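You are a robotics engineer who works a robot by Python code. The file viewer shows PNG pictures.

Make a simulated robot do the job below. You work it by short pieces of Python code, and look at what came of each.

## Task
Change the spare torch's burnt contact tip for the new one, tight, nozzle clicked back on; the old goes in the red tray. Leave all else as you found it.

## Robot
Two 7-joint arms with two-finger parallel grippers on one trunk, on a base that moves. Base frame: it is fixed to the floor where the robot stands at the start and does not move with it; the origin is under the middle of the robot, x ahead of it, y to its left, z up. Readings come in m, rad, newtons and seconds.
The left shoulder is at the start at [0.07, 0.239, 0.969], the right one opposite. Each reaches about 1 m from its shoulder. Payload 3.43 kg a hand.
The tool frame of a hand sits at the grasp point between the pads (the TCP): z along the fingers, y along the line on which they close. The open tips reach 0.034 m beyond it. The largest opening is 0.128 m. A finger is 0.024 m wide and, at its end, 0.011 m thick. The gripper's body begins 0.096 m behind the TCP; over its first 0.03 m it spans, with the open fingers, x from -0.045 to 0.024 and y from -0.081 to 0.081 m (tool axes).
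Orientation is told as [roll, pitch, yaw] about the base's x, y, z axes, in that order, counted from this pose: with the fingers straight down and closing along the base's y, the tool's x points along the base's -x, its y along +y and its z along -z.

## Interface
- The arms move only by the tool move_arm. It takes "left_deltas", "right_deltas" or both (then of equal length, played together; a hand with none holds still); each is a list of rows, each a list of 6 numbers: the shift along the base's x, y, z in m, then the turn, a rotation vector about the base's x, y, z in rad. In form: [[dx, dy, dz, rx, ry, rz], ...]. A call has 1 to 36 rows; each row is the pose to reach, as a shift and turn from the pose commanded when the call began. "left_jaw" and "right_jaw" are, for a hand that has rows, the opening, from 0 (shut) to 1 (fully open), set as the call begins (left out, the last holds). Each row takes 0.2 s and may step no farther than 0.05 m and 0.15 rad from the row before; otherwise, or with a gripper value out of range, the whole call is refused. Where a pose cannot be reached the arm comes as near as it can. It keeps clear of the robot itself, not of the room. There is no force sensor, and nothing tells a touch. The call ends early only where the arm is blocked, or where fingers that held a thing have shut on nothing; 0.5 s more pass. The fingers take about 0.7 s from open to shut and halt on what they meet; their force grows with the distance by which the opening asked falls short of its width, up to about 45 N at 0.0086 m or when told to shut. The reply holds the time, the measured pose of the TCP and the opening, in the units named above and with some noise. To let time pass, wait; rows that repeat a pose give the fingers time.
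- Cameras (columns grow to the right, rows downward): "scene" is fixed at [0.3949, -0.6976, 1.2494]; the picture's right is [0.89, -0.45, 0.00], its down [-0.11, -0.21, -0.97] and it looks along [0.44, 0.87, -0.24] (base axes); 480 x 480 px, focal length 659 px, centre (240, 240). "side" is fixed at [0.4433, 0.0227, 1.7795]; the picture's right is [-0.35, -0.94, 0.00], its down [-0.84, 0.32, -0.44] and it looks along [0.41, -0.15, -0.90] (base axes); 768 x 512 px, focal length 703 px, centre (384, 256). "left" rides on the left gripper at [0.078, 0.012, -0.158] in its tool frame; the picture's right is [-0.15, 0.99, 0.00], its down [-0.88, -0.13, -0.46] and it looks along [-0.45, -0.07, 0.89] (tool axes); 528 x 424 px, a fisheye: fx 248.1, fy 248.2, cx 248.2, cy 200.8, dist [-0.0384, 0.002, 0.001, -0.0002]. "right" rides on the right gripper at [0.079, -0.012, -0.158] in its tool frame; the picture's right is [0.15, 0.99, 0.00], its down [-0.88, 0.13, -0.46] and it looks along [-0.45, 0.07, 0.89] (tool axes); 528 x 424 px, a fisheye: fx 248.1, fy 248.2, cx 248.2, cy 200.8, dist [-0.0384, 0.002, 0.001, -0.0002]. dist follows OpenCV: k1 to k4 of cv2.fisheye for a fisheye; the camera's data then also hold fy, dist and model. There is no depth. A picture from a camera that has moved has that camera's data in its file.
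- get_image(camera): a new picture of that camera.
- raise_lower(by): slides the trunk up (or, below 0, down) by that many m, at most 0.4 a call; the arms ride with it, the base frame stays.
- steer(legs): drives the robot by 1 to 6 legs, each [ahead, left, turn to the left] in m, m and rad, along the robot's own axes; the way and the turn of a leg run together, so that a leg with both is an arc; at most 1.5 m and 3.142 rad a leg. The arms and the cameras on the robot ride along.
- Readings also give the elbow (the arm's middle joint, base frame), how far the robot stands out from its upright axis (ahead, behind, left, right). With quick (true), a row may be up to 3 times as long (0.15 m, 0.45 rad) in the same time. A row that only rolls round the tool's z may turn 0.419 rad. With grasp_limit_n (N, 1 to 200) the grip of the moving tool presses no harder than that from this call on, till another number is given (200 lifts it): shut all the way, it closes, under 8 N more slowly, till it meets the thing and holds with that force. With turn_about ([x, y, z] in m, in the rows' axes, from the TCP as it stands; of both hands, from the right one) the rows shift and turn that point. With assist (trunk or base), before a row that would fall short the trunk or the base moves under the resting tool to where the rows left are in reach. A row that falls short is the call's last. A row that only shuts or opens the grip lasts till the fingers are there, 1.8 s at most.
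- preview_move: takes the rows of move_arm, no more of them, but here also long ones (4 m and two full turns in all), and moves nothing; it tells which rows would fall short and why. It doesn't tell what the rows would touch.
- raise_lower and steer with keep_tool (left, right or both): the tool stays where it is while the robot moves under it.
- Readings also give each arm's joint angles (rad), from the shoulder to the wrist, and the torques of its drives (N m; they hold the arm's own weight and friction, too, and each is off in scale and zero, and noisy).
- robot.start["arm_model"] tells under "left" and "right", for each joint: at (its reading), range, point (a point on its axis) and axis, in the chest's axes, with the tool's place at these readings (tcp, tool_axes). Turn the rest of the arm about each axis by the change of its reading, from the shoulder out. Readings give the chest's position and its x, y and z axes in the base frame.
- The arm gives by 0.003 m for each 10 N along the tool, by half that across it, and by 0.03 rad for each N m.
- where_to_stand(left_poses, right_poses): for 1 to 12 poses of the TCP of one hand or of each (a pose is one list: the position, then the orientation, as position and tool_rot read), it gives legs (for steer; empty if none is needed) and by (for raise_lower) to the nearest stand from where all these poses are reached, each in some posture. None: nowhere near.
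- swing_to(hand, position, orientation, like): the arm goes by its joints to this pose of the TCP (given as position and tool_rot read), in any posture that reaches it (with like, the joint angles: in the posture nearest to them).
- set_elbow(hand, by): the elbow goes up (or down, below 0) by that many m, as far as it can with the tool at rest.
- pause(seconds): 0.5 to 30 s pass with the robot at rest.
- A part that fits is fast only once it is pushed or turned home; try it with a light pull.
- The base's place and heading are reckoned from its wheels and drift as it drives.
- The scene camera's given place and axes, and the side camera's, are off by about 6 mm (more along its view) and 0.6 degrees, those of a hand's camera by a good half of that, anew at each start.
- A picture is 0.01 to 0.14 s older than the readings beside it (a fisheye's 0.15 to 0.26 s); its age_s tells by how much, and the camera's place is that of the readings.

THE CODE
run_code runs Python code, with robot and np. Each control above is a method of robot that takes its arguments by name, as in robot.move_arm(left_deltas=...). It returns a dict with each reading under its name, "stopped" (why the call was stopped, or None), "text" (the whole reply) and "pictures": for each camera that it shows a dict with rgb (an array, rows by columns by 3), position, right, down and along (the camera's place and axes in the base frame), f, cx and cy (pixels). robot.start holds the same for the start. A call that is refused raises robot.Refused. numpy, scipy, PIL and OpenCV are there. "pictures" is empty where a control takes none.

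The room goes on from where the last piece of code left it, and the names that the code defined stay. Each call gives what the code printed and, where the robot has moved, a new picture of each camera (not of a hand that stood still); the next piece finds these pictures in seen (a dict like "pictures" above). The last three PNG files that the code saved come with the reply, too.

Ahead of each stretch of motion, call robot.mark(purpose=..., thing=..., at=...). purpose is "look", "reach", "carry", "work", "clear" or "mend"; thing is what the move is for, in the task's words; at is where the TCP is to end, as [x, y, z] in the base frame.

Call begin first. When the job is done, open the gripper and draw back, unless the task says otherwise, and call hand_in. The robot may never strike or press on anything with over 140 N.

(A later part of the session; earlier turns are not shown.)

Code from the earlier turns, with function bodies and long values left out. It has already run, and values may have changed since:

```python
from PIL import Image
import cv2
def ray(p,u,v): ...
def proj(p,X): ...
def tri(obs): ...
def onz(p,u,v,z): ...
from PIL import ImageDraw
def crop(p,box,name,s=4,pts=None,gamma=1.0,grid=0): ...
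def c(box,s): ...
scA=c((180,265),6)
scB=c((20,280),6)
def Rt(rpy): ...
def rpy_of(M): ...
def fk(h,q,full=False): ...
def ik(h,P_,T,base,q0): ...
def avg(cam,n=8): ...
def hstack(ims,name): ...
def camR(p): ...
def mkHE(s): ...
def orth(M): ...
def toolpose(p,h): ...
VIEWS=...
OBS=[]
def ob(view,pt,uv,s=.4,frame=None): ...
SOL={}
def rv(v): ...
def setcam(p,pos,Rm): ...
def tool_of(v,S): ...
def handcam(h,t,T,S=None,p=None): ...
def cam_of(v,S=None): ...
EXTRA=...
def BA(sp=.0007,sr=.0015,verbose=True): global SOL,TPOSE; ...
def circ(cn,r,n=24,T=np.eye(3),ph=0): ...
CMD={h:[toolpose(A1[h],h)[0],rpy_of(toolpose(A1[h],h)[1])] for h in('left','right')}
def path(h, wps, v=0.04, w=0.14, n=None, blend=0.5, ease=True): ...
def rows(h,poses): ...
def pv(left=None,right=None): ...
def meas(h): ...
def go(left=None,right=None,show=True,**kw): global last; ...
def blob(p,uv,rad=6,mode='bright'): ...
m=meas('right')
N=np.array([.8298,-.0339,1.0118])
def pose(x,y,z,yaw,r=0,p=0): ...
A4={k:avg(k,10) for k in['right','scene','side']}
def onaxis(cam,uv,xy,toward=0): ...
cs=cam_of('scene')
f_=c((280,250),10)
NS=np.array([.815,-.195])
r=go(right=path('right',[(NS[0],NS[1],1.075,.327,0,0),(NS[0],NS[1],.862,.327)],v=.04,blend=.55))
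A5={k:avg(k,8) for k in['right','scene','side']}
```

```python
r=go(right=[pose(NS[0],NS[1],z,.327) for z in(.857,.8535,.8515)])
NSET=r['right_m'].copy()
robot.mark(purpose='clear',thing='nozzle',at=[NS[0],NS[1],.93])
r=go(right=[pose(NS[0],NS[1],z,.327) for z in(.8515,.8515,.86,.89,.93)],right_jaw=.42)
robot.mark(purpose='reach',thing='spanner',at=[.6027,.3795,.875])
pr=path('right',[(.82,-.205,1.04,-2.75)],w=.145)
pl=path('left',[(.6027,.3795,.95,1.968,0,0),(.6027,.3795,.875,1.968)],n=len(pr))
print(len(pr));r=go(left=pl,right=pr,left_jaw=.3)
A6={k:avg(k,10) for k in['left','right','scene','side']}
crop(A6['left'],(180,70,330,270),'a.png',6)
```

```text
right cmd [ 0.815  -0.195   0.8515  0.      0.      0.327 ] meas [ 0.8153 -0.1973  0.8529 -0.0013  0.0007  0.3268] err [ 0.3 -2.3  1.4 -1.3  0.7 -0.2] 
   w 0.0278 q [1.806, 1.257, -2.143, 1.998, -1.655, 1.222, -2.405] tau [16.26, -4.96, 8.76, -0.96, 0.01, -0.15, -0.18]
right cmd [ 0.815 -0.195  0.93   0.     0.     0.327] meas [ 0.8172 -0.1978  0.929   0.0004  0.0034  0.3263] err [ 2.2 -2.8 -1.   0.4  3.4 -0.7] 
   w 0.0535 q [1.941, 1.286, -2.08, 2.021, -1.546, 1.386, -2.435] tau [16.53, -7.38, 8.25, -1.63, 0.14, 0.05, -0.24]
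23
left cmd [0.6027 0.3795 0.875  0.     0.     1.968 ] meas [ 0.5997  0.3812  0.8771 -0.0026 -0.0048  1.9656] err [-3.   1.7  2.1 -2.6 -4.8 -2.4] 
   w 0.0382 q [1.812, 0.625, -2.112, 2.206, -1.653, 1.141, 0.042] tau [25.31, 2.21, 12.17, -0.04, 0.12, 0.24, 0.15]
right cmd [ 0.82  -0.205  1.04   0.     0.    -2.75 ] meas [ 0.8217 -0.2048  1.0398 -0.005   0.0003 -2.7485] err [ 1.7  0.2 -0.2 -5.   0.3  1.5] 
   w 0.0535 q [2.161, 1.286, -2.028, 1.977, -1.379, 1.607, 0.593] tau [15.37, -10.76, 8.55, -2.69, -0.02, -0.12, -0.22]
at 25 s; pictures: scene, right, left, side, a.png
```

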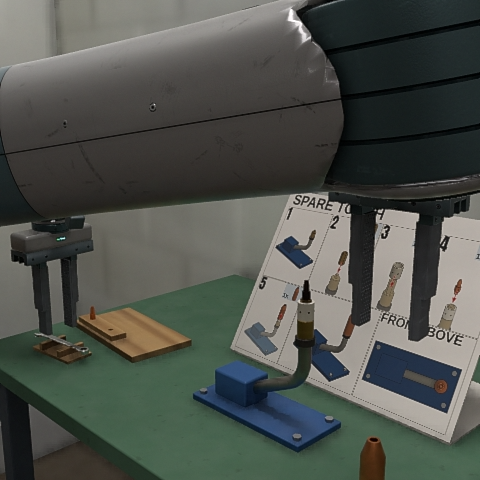

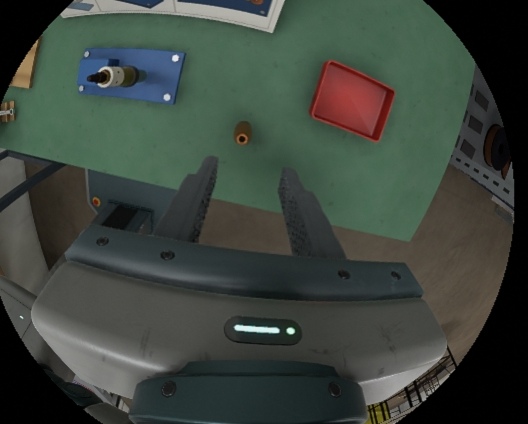

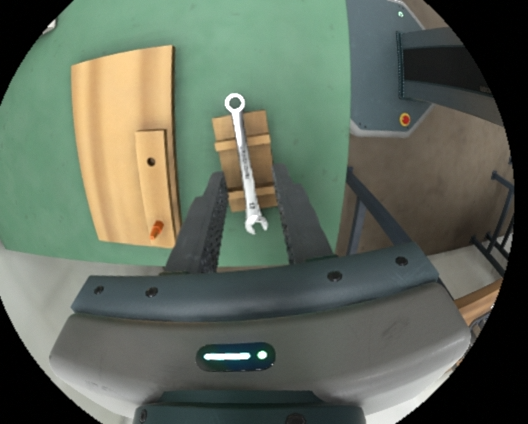

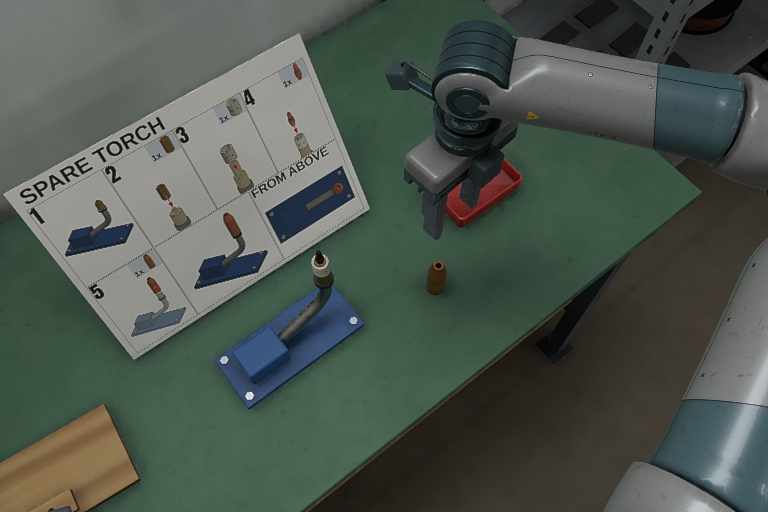

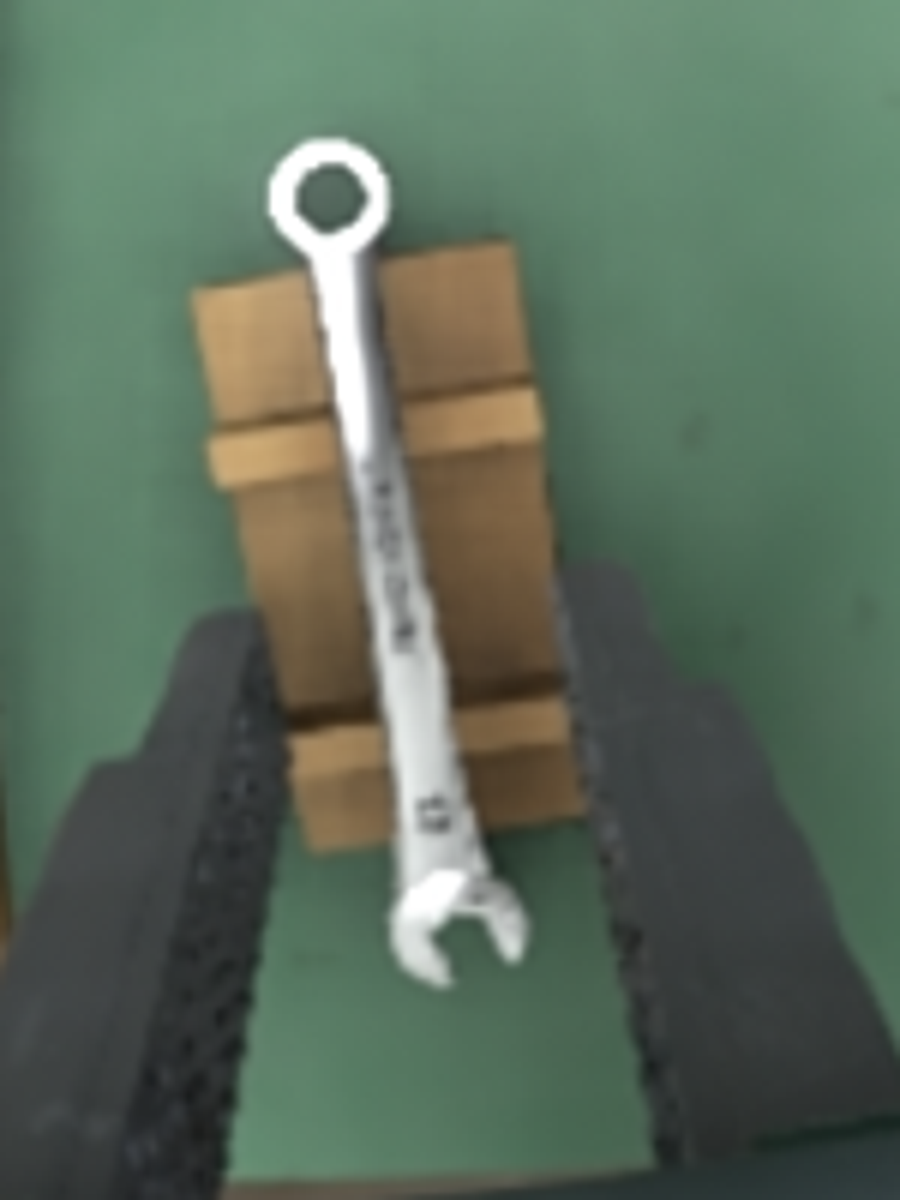

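```python
A6['left']=avg('left',30);A6['right']=avg('right',30)
hstack([crop(A6['left'],(220,88,250,118),None,20),crop(A6['left'],(142,215,172,245),None,20)],'a.png')
crop(A6['left'],(55,30,205,260),'b.png',5)
crop(A6['right'],(65,15,295,155),'c.png',5.5,gamma=.75)
```

```text
at 25 s; pictures: a.png, b.png, c.png
```

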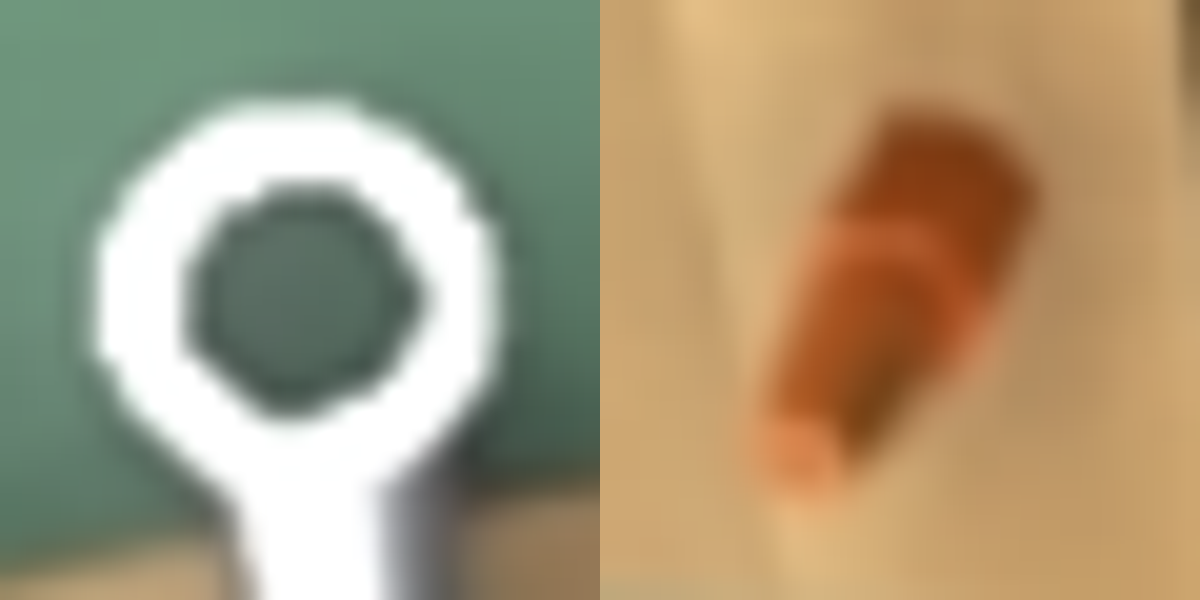

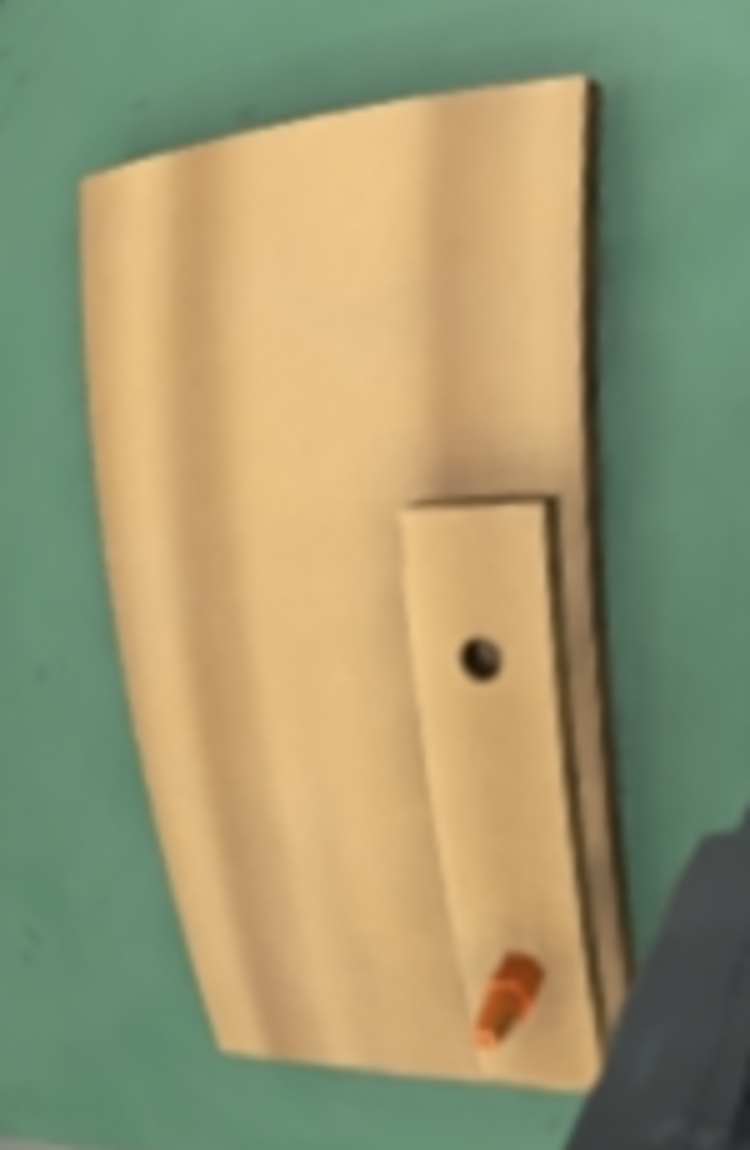

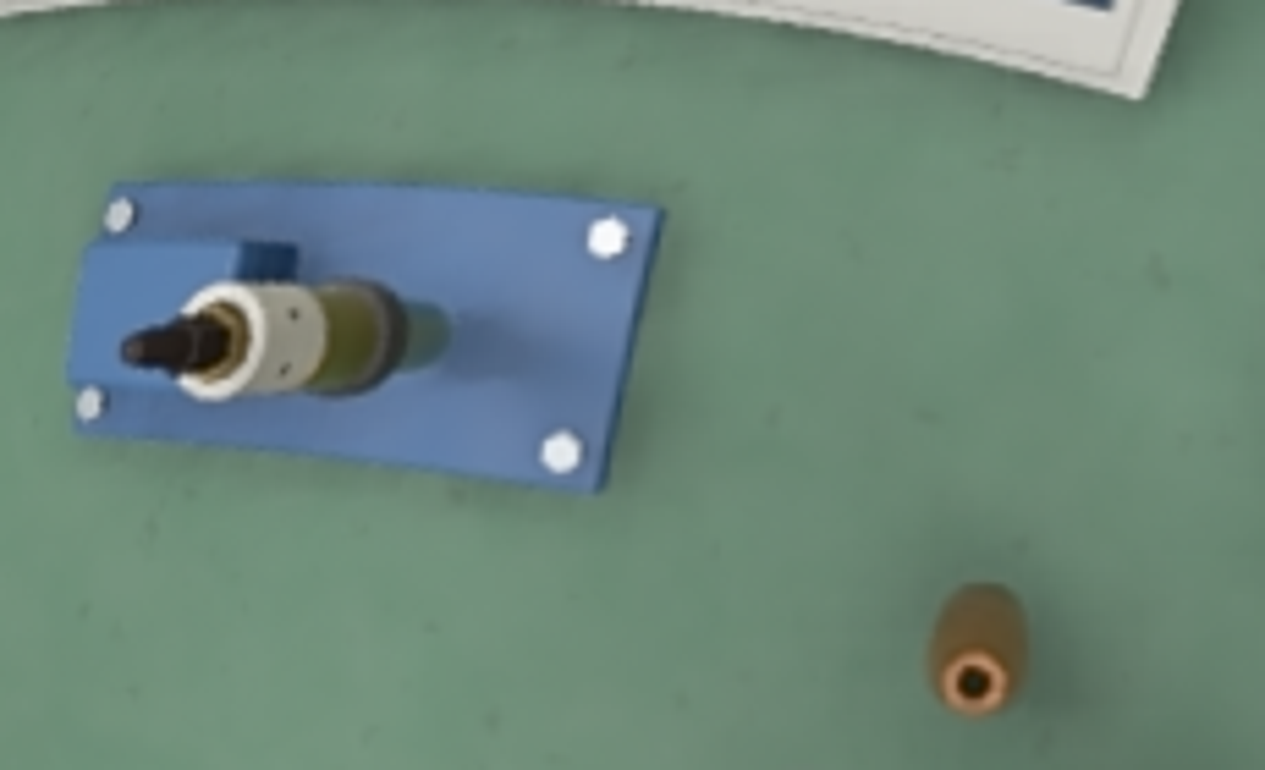

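```python
VIEWS['R6']=('right',A6['right'],False);VIEWS['L6']=('left',A6['left'],False)
f_=c((65,15),5.5)
for k,xy,s in [('boltBL',(119,214),.3),('boltFL',(90,404),.3),('boltBR',(608,237),.2),('boltFR',(561,452),.2),('sheetBR',(1143,99),.5),('noz2',(974,683),.2),('oldtop',(135,350),.4)]: ob('R6',k,f_(*xy),s)
f_=c((55,30),5)
for k,xy,s in [('boardFR',(587,74),.4),('boardBR',(80,180),.4),('boardBL',(221,1051),.5),('hole2',(481,659),.25),('newtop',(486,1040),.25)]: ob('L6',k,f_(*xy),s)
ob('L6','ring',c((220,88),20)(298,300),.25)
ob('scene','oldtop',c((280,250),10)(264,305),.3)
u=blob(A6['scene'],(374,440),4,'dark');print(u);u2=blob(A6['side'],(441,265),4,'dark');print(u2)
ob('side','noz2',u2,.4)
BA(sp=.0004,sr=.001,verbose=['noztop','oldtop','noz2','heright','heleft','R6','L6','ring','newtop','hole2'])
def rect(p,cam,cn,half,ang=0,res=.0001,gamma=1,name=None,pts=None):
    # top view of plane z=cn[2]; image right = direction ang, up = ang+90
    hx,hy=half;xs=np.arange(-hx,hx,res)+res/2;ys=-(np.arange(-hy,hy,res)+res/2);X,Y=np.meshgrid(xs,ys);Rz=rv([0,0,ang])
    W=np.stack([X,Y,0*X],-1)@Rz.T+cn;uv=(proj(cam,W)-.5).astype(np.float32)
    a=cv2.remap(p['rgb'].astype(np.float32),uv[...,0],uv[...,1],cv2.INTER_CUBIC)
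    im=Image.fromarray(np.clip(255*(np.clip(a,0,255)/255)**gamma,0,255).astype(np.uint8));d=ImageDraw.Draw(im)
    if pts is not None:
        for q in (np.asarray(pts)-cn)@Rz:
            x=(q[0]+hx)/res;y=(hy-q[1])/res;d.ellipse([x-1.5,y-1.5,x+1.5,y+1.5],fill='cyan')
    if name:im.save(name)
    return im
rect(A6['left'],cam_of('L6'),np.array([.6027,.3795,.822]),(.08,.03),1.968,.000125,name='a.png',pts=[[.6027,.3795,.822]])
crop(A6['scene'],(20,290,120,370),'b.png',12,gamma=.8)
```

```text
(np.float64(373.9682308236606), np.float64(439.79809559936837))
(np.float64(438.52142854410243), np.float64(265.61617608802106))
cost 42.67756784136802 n 194
heleft [-0.0004 -0.0006  0.0024  0.0039  0.0019 -0.0009] [0.5 0.4 0.8 1.6 2.  1.3]
heright [-0.0031 -0.0002 -0.0035  0.0035 -0.0027 -0.0089] [0.5 0.3 0.7 1.1 1.6 1.2]
R6 [-0.0004  0.0001  0.0001  0.0002  0.0004  0.0002] [0.4 0.4 0.4 1.  1.  0.9]
L6 [ 0.     -0.0005 -0.0001 -0.0002  0.     -0.0001] [0.4 0.4 0.4 1.  1.  0.9]
hole2 [0.6928 0.3922 0.8216] [0.5 0.5 1.1]
newtop [0.6784 0.4609 0.8464] [0.6 0.8 1.2]
noz2 [ 0.8166 -0.1957  0.8751] [0.4 0.4 1.4]
noztop [ 0.8302 -0.0337  1.0113] [0.3 0.3 0.8]
oldtop [ 0.8306 -0.0331  1.0089] [0.5 0.7 0.9]
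ring [0.6272 0.3233 0.8222] [0.4 0.4 1.1]
at 25 s; pictures: a.png, b.png
```

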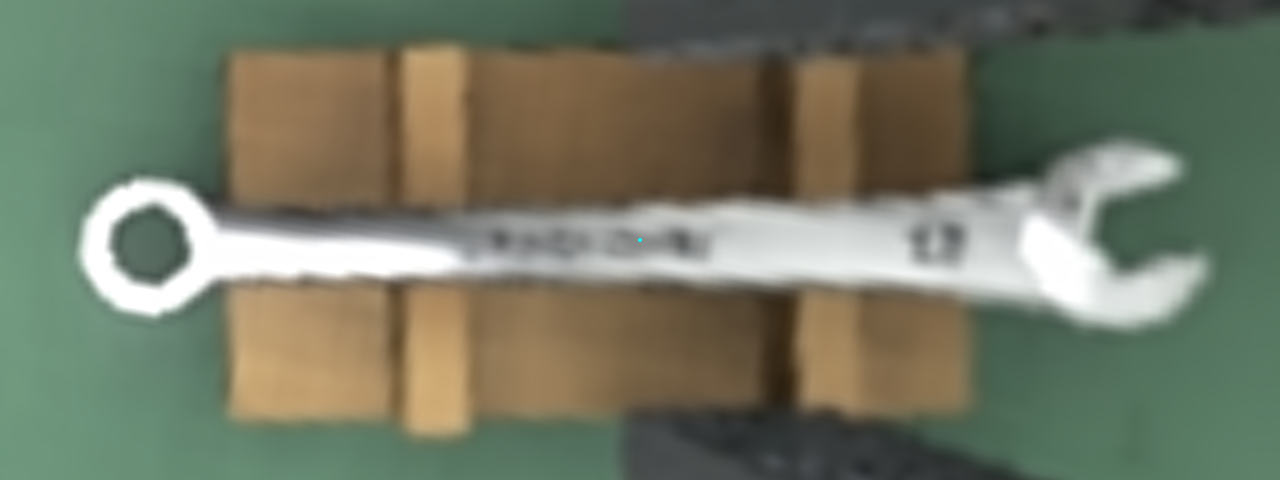

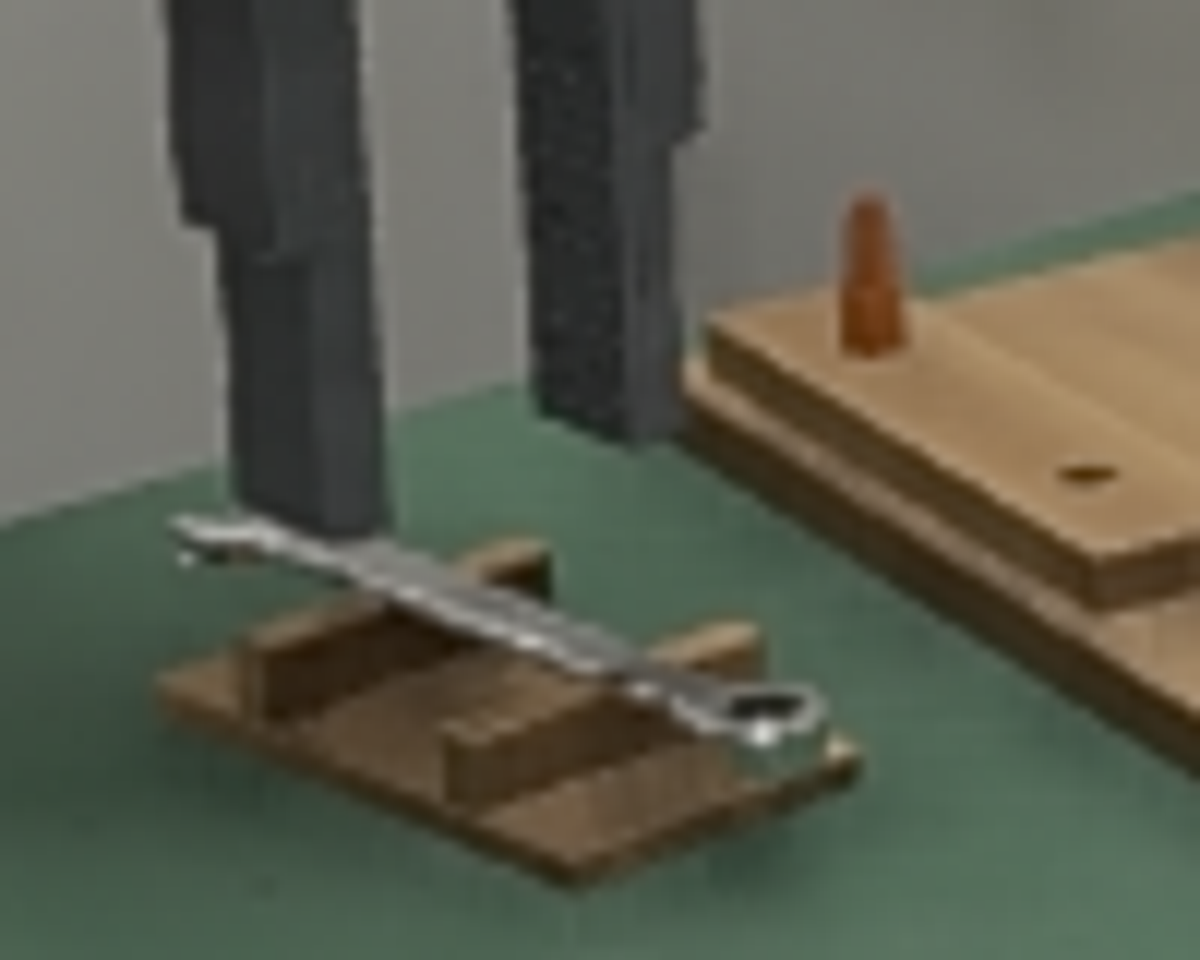

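```python
SPG=pose(.6033-.003*.386,.3797+.003*.922,.844,1.967)
e=r['left_m']-r['left_cmd']
tg=SPG-e*np.array([.8,.8,1,.6,.6,.8])
c0=np.r_[CMD['left'][0],CMD['left'][1]]
robot.mark(purpose='reach',thing='spanner',at=SPG[:3].tolist())
r=go(left=[c0+(tg-c0)*t for t in(.45,.85,1)],left_jaw=.2)
print((r['left_m']-SPG)*1000)
p=avg('left',6);rect(p,handcam('left',*toolpose(p,'left')),np.array([*SPG[:2],.822]),(.08,.03),1.968,.000125,name='a.png',pts=[r['left_m'][:3]])
crop(avg('scene',6),(20,290,120,370),'b.png',10,gamma=.8)
```

```text
left cmd [0.6046 0.3811 0.8419 0.0015 0.0029 1.9689] meas [0.603  0.3822 0.8454 0.0024 0.0052 1.9738] err [-1.5  1.1  3.5  0.9  2.3  4.9] 
   w 0.0252 q [1.747, 0.621, -2.128, 2.173, -1.714, 1.114, 0.045] tau [24.57, 2.7, 11.3, 1.21, 0.03, 0.04, 0.31]
[ 0.9008 -0.2679  1.3692  2.4256  5.1592  6.8148]
at 26 s; pictures: scene, left, side, a.png, b.png
```

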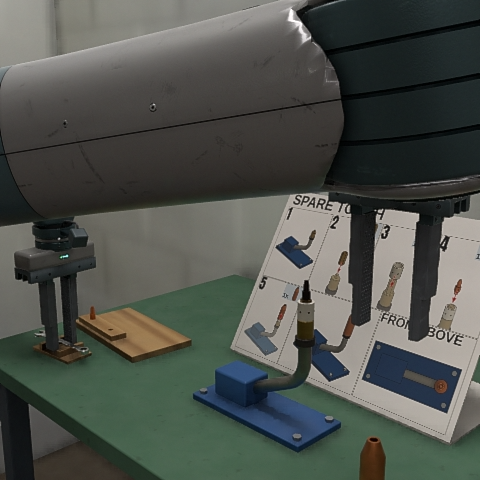

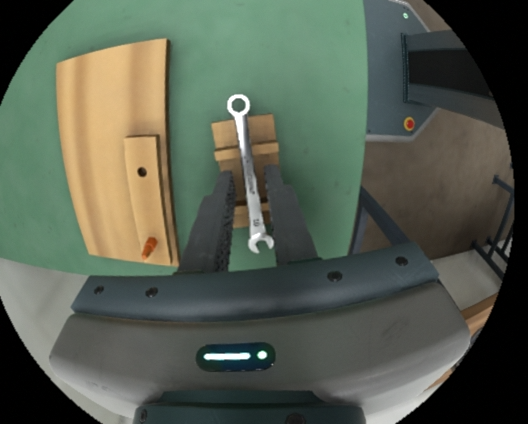

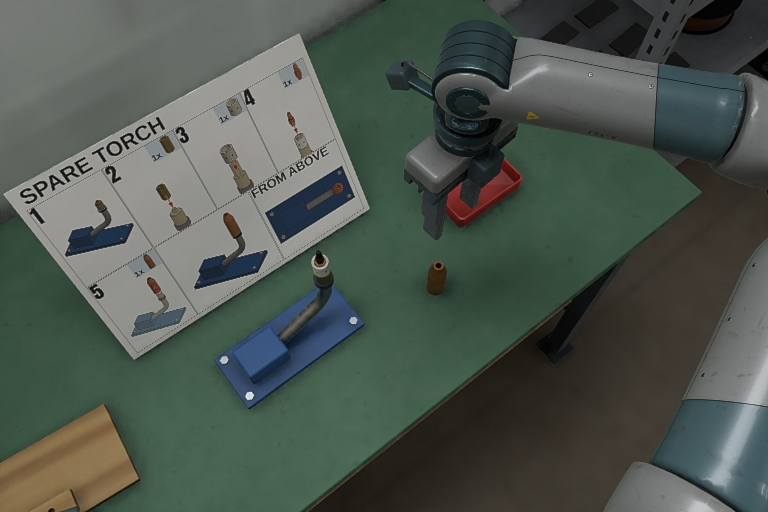

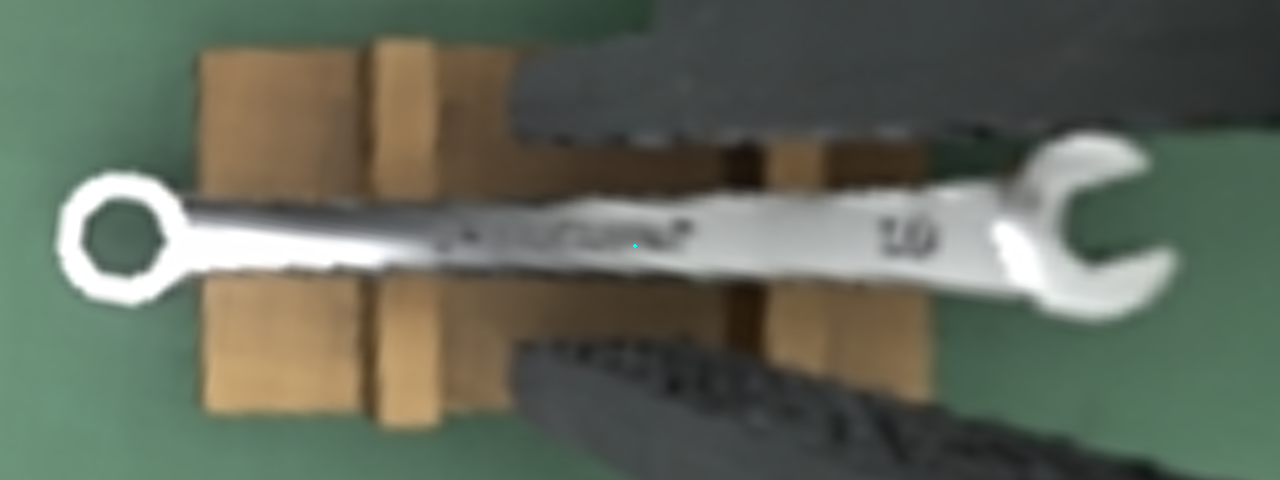

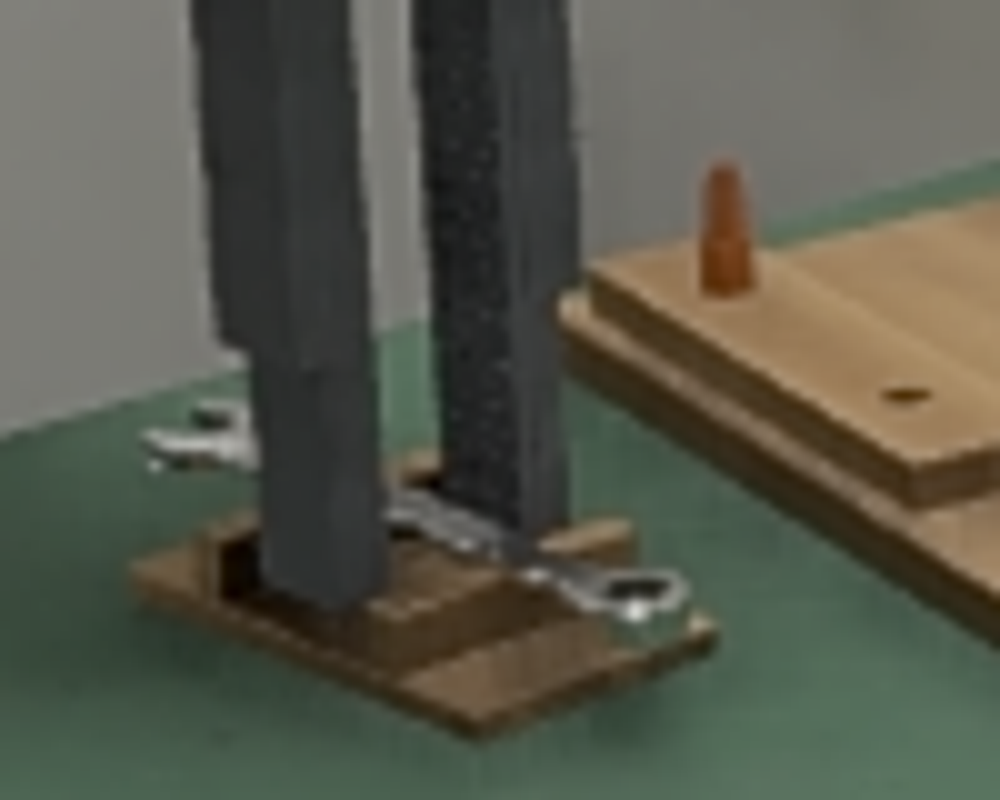

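```python
A7={'left':avg('left',30)}
def cur(h): return np.r_[CMD[h][0],CMD[h][1]]
r=go(left=[cur('left')+[-.0006,0,-.0005,0,0,-.002]]*3,left_jaw=0)
SPG_m=r['left_m'].copy();SPG_c=r['left_cmd'].copy();A8={'left':avg('left',20)}
N=np.array([.8303,-.0335,1.009])
if .006<r['left_gripper_width']<.012:
    yw=2.25;tg=N[:2]+.082*np.array([np.cos(yw),np.sin(yw)])
    robot.mark(purpose='carry',thing='spanner',at=[*tg,1.047])
    c0=cur('left')
    r=go(left=path('left',[(c0[0],c0[1],.93,c0[5]),(.73,.125,1.05,2.2,0,0),(*tg,1.047,yw)],v=.04))
    A9={k:avg(k,20) for k in['left','right','scene']}
    crop(A9['left'],(195,55,285,145),'a.png',12,gamma=.7)
    hstack([crop(A9['scene'],(260,240,335,340),None,8,gamma=.8),crop(A9['right'],(50,40,140,130),None,8,gamma=.7)],'b.png')
```

```text
left cmd [0.604  0.3811 0.8414 0.0015 0.0029 1.9669] meas [0.6041 0.382  0.8461 0.0021 0.0058 1.9639] err [ 0.1  0.9  4.7  0.5  2.9 -3. ] 
   w 0.0097 q [1.747, 0.621, -2.128, 2.171, -1.714, 1.112, 0.037] tau [24.02, 4.11, 10.41, 0.74, 0.12, 0.26, 0.29]
left cmd [0.7788 0.0303 1.047  0.     0.     2.25  ] meas [ 0.7782  0.0347  1.0487  0.0015 -0.0019  2.2494] err [-0.6  4.4  1.7  1.5 -1.9 -0.6] 
   w 0.0097 q [1.95, -0.237, -1.789, 1.286, -1.126, 1.396, 0.222] tau [27.61, 10.99, 12.15, -3.53, 0.01, 0.02, 0.18]
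at 30 s; pictures: scene, left, side, a.png, b.png
```

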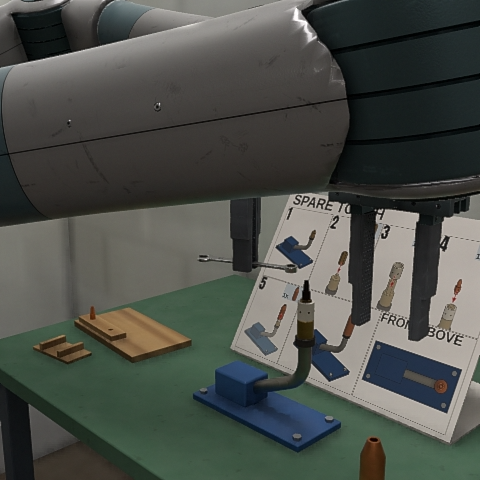

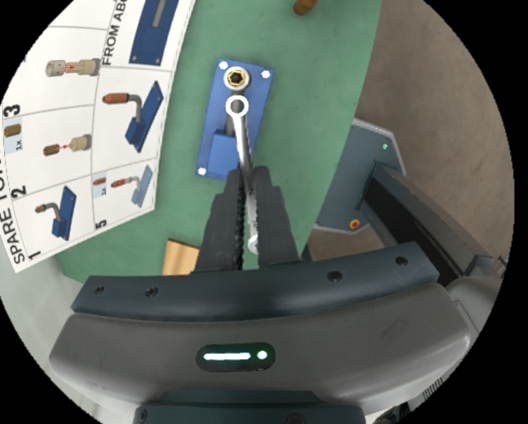

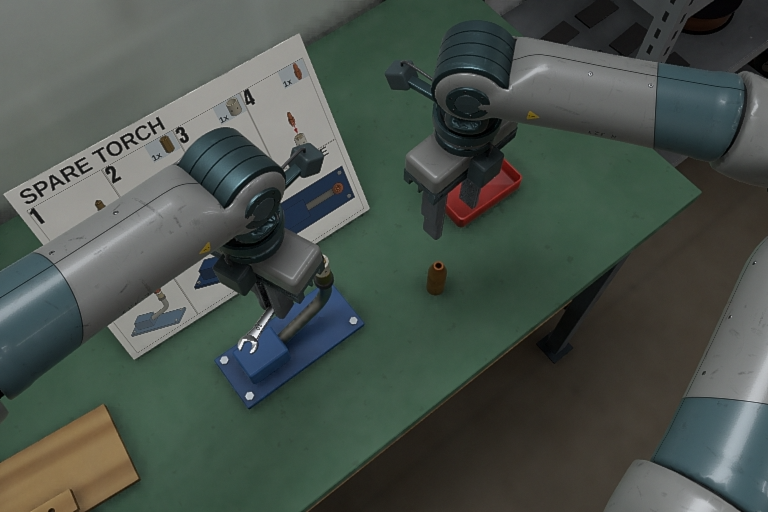

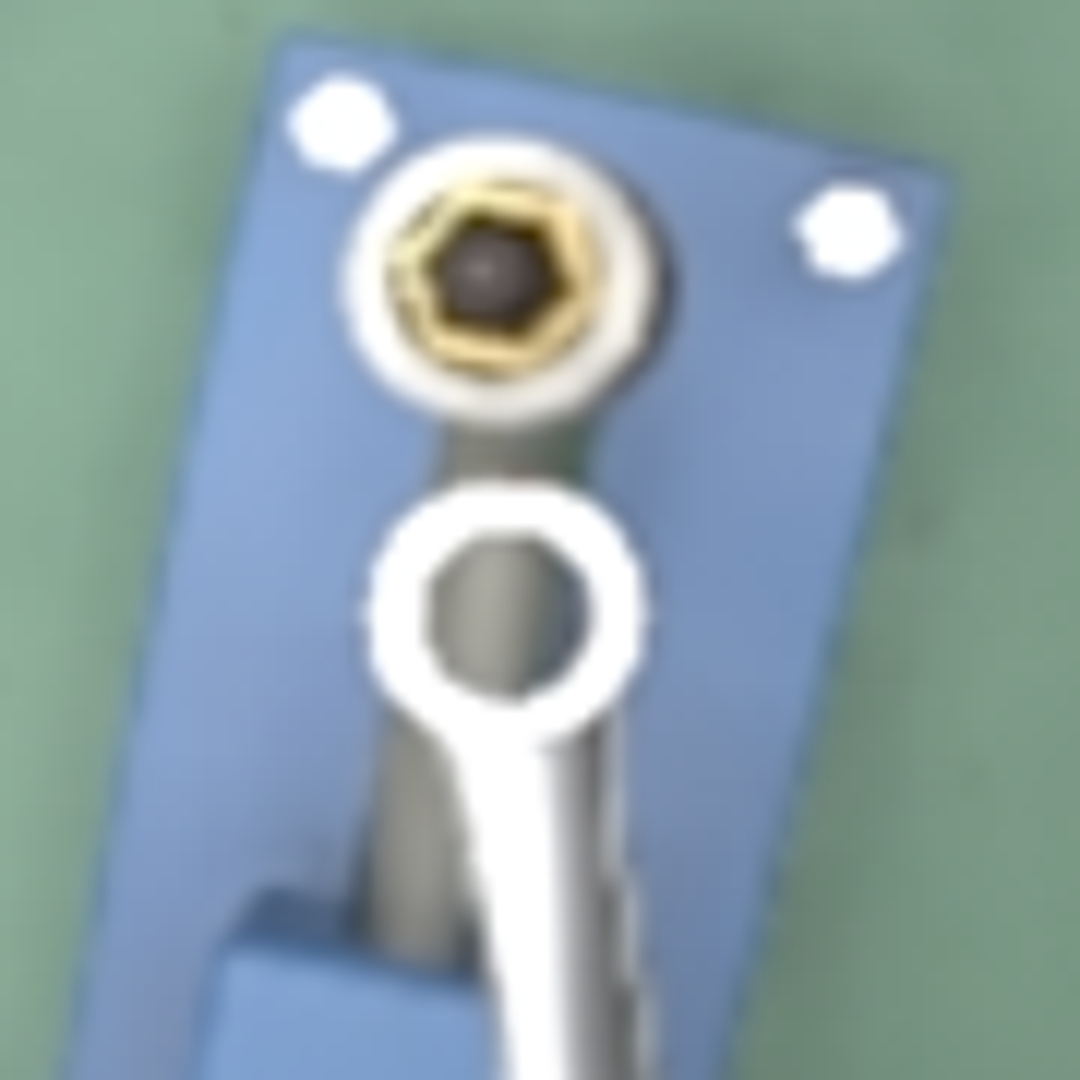

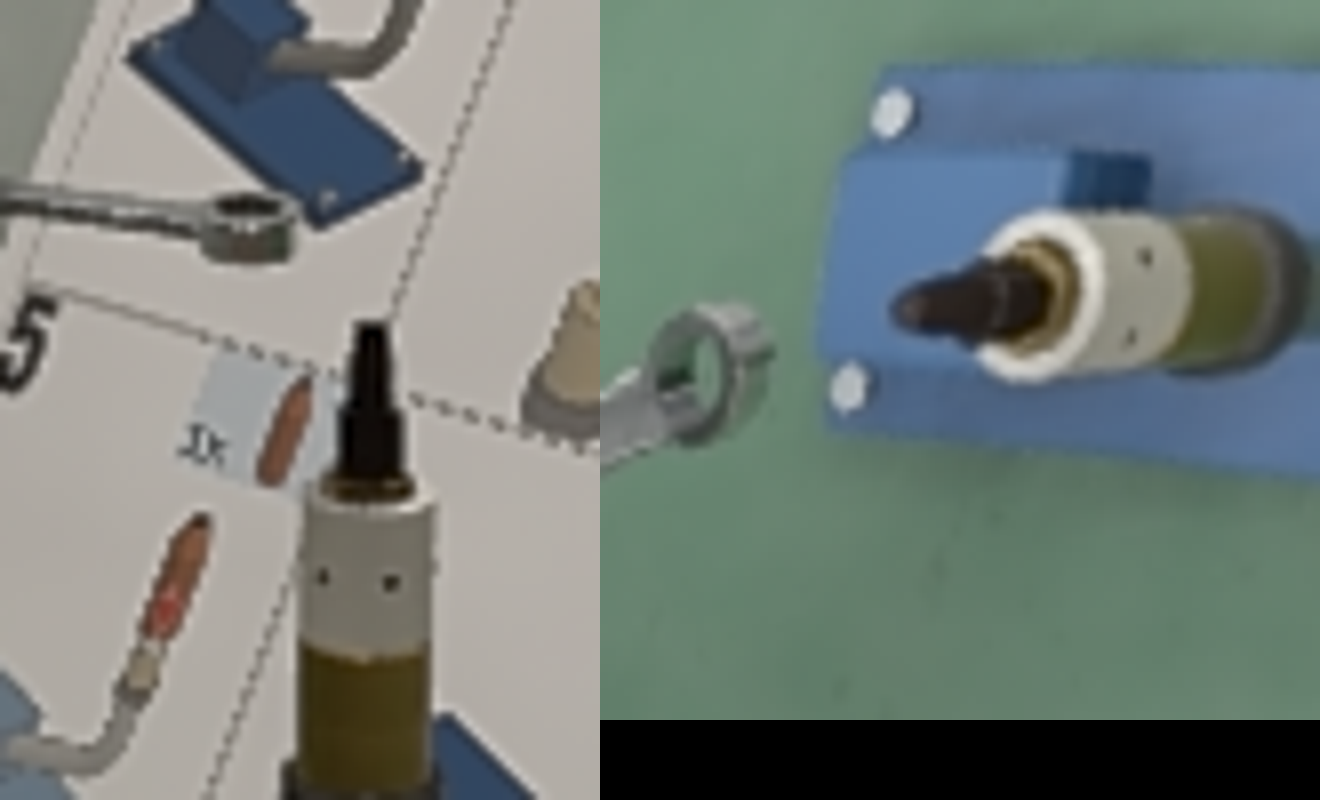

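```python
VIEWS['L9']=('left',A9['left'],False)
cl=handcam('left',*toolpose(A9['left'],'left'))
for k in('boltFR','boltBR','boltBL'):
    uv=blob(A9['left'],proj(cl,SOL[k]),6);print(k,uv,proj(cl,SOL[k]));ob('L9',k,uv,.25)
f_=c((195,55),12);ob('L9','oldtop',f_(490,271),.4)
ob('L9','ringT',f_(507,616),.2,'L9');ob('scene','ringT',c((260,240),8)(248,208),.3,'L9');ob('R6','ringT',c((50,40),8)(88,370),.4,'L9')
SOL['ringT']=np.array([.0638,0,.023])
EXTRA.append(lambda S:(S['oldtop']-S['noztop'])[:2]/.0002)
BA(sp=.0004,sr=.001,verbose=['noztop','oldtop','heright','heleft','L9','ringT'])
from scipy.ndimage import map_coordinates
def polar(p,cam,cn,rs,n=120,ch=0,T=np.eye(3)):
    out=[]
    for r_ in rs:
        uv=proj(cam,circ(cn,r_,n,T))-.5;g=p['rgb'][...,ch] if np.isscalar(ch) else p['rgb']@np.array(ch,float)
        out.append(map_coordinates(g,[uv[:,1],uv[:,0]],order=3))
    return np.array(out)
def harm(p,cam,cn,rs,ks=(6,),ch=0,recenter=True):
    cn=np.array(cn,float);a=np.linspace(0,2*np.pi,120,endpoint=False)
    for it in range(8 if recenter else 1):
        Q=polar(p,cam,cn,rs,ch=ch);i0=np.median(Q[0]);i1=np.median(Q[-1]);rad=rs[0]+np.clip((i1-Q)/(i1-i0),0,1).mean(0)*(rs[-1]-rs[0])
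        if recenter:z=2*(rad*np.exp(1j*a)).mean();cn[:2]+=[z.real,z.imag]
    o={}
    for k in ks:
        z=2*(rad*np.exp(1j*k*a)).mean();o[k]=(round(abs(z)*1000,3),round(np.degrees(np.angle(z)/k)%(360/k),1))
    return cn,rad.mean(),o
cl=cam_of('L9');N=SOL['oldtop'].copy();t,T=tool_of('L9',SOL);RW=t+T@SOL['ringT']
print('hex',harm(A9['left'],cl,[*N[:2],.994],np.linspace(.0035,.0060,14),(4,5,6,7)))
print('ring',RW,harm(A9['left'],cl,RW,np.linspace(.0038,.0065,14),(4,6,8,10,11,12,13)),'yaw',np.degrees(rpy_of(T)[2]))
for p in(A6['left'],A7['left'],A8['left']):
    print(harm(p,handcam('left',*toolpose(p,'left')),SOL['ring'],np.linspace(.0038,.0065,14),(4,6,8,10,11,12,13)),np.degrees(1.967))
hstack([rect(A9['left'],cl,np.array([*N[:2],.994]),(.012,.012),0,.00004),rect(A9['left'],cl,RW,(.012,.012),0,.00004)],'a.png')
hstack([crop(A9['scene'],(190,240,310,290),None,10,gamma=.8)],'b.png')
```

```text
boltFR (np.float64(265.822978726239), np.float64(74.33147754031)) [266.0571  74.0485]
boltBR (np.float64(223.56939731023752), np.float64(65.44497565444696)) [224.027   64.9995]
boltBL (np.float64(202.1113068584318), np.float64(171.30727832835234)) [202.2528 171.1193]
cost 47.32844214259782 n 207
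heleft [-0.0002 -0.0008  0.0022  0.003   0.0013 -0.0008] [0.4 0.4 0.8 1.3 1.4 1.2]
heright [-0.0034 -0.     -0.0034  0.0039 -0.0016 -0.0088] [0.4 0.3 0.7 1.  1.2 1.2]
L9 [ 0.0002 -0.0004  0.     -0.0002  0.0003 -0.0002] [0.3 0.3 0.4 0.9 0.9 1. ]
noztop [ 0.8303 -0.0334  1.0112] [0.3 0.3 0.8]
oldtop [ 0.8303 -0.0333  1.0089] [0.3 0.3 0.8]
ringT [0.0634 0.0002 0.0233] [0.3 0.3 0.9]
hex (array([ 0.8305, -0.0328,  0.994 ]), np.float64(0.004759486102651913), {4: (np.float64(0.084), np.float64(66.8)), 5: (np.float64(0.053), np.float64(56.7)), 6: (np.float64(0.228), np.float64(18.9)), 7: (np.float64(0.034), np.float64(10.3))})
ring [ 0.8179 -0.0151  1.0253] (array([ 0.8177, -0.0152,  1.0253]), np.float64(0.005116695492851532), {4: (np.float64(0.007), np.float64(83.1)), 6: (np.float64(0.029), np.float64(58.0)), 8: (np.float64(0.012), np.float64(11.2)), 10: (np.float64(0.012), np.float64(5.0)), 11: (np.float64(0.003), np.float64(2.8)), 12: (np.float64(0.024), np.float64(9.5)), 13: (np.float64(0.025), np.float64(14.7))}) yaw 128.8701178925508
(array([0.627 , 0.3237, 0.8221]), np.float64(0.004940315686783159), {4: (np.float64(0.112), np.float64(7.2)), 6: (np.float64(0.076), np.float64(28.0)), 8: (np.float64(0.03), np.float64(8.2)), 10: (np.float64(0.026), np.float64(4.6)), 11: (np.float64(0.044), np.float64(0.5)), 12: (np.float64(0.033), np.float64(25.2)), 13: (np.float64(0.011), np.float64(19.8))}) 112.70079830223294
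(array([0.6269, 0.3226, 0.8221]), np.float64(0.005012970648283373), {4: (np.float64(0.021), np.float64(12.6)), 6: (np.float64(0.072), np.float64(46.7)), 8: (np.float64(0.026), np.float64(29.6)), 10: (np.float64(0.014), np.float64(28.6)), 11: (np.float64(0.018), np.float64(5.1)), 12: (np.float64(0.016), np.float64(23.4)), 13: (np.float64(0.019), np.float64(27.0))}) 112.70079830223294
(array([0.6279, 0.3233, 0.8221]), np.float64(0.005324133976432708), {4: (np.float64(0.037), np.float64(29.2)), 6: (np.float64(0.011), np.float64(5.0)), 8: (np.float64(0.025), np.float64(36.2)), 10: (np.float64(0.004), np.float64(34.0)), 11: (np.float64(0.012), np.float64(9.7)), 12: (np.float64(0.024), np.float64(22.6)), 13: (np.float64(0.014), np.float64(24.3))}) 112.70079830223294
at 30 s; pictures: a.png, b.png
```

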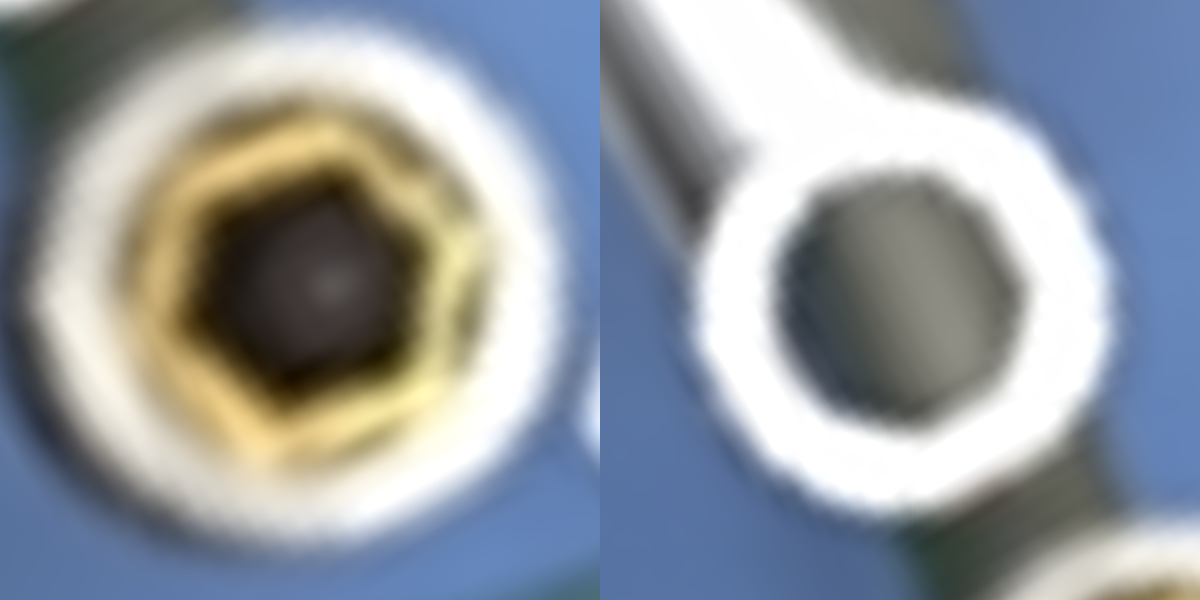

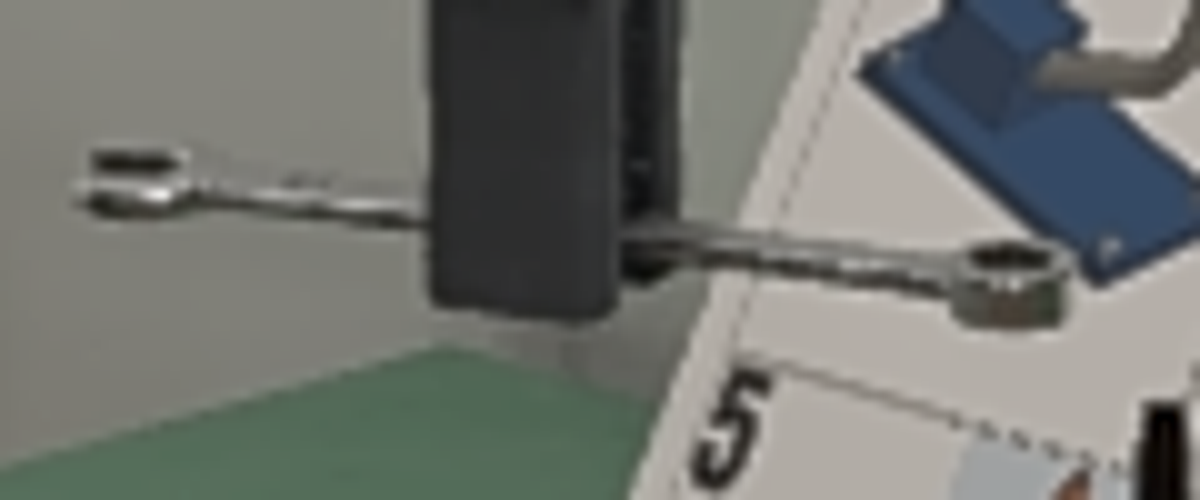

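```python
RT=T.T@(np.array([.8177,-.0152,1.0253])-t);print(RT)
NL=np.array([.8303,-.0325])
def sp_pose(yaw,z,cn=None):
    cn=NL if cn is None else cn;o=Rt([0,0,yaw])@RT;return pose(cn[0]-o[0],cn[1]-o[1],z,yaw)
def ring_of(m): return m[:3]+Rt(m[3:])@RT
EL=np.array([-.0006,.0040,.002,.001,-.001,0])
yw=np.radians(138.5)
robot.mark(purpose='reach',thing='burnt contact tip',at=sp_pose(yw,1.017)[:3].tolist())
c0=cur('left');tg=sp_pose(yw,1.0435)-EL
r=go(left=[c0+(tg-c0)*s for s in(.3,.7,.92,1)])
print('ring',ring_of(r['left_m']),(ring_of(r['left_m'])[:2]-NL)*1000)
def look3(name='a.png',n=8):
    global V
    V={k:avg(k,n) for k in['left','right','scene']}
    cr=handcam('right',*toolpose(V['right'],'right'));u,v=proj(cr,[*N[:2],.997]).round().astype(int)
    hstack([crop(V['left'],(217,80,257,130),None,11,gamma=.9),crop(V['scene'],(286,265,326,315),None,11,gamma=.7),crop(V['right'],(u-25,v-25,u+25,v+25),None,11,gamma=.7)],name)
look3()
```

```text
[0.0634 0.0004 0.0233]
left cmd [ 0.7837  0.0058  1.0415 -0.001   0.001   2.4173] meas [ 0.7825  0.0072  1.043  -0.001   0.0008  2.4137] err [-1.2  1.4  1.5 -0.  -0.2 -3.6] 
   w 0.0097 q [1.95, -0.304, -1.806, 1.215, -1.107, 1.389, 0.374] tau [28.17, 11.35, 11.4, -3.84, 0.12, 0.24, 0.16]
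ring [ 0.8295 -0.0352  1.0198] [-0.7603 -2.7444]
at 31 s; pictures: scene, left, side, a.png
```

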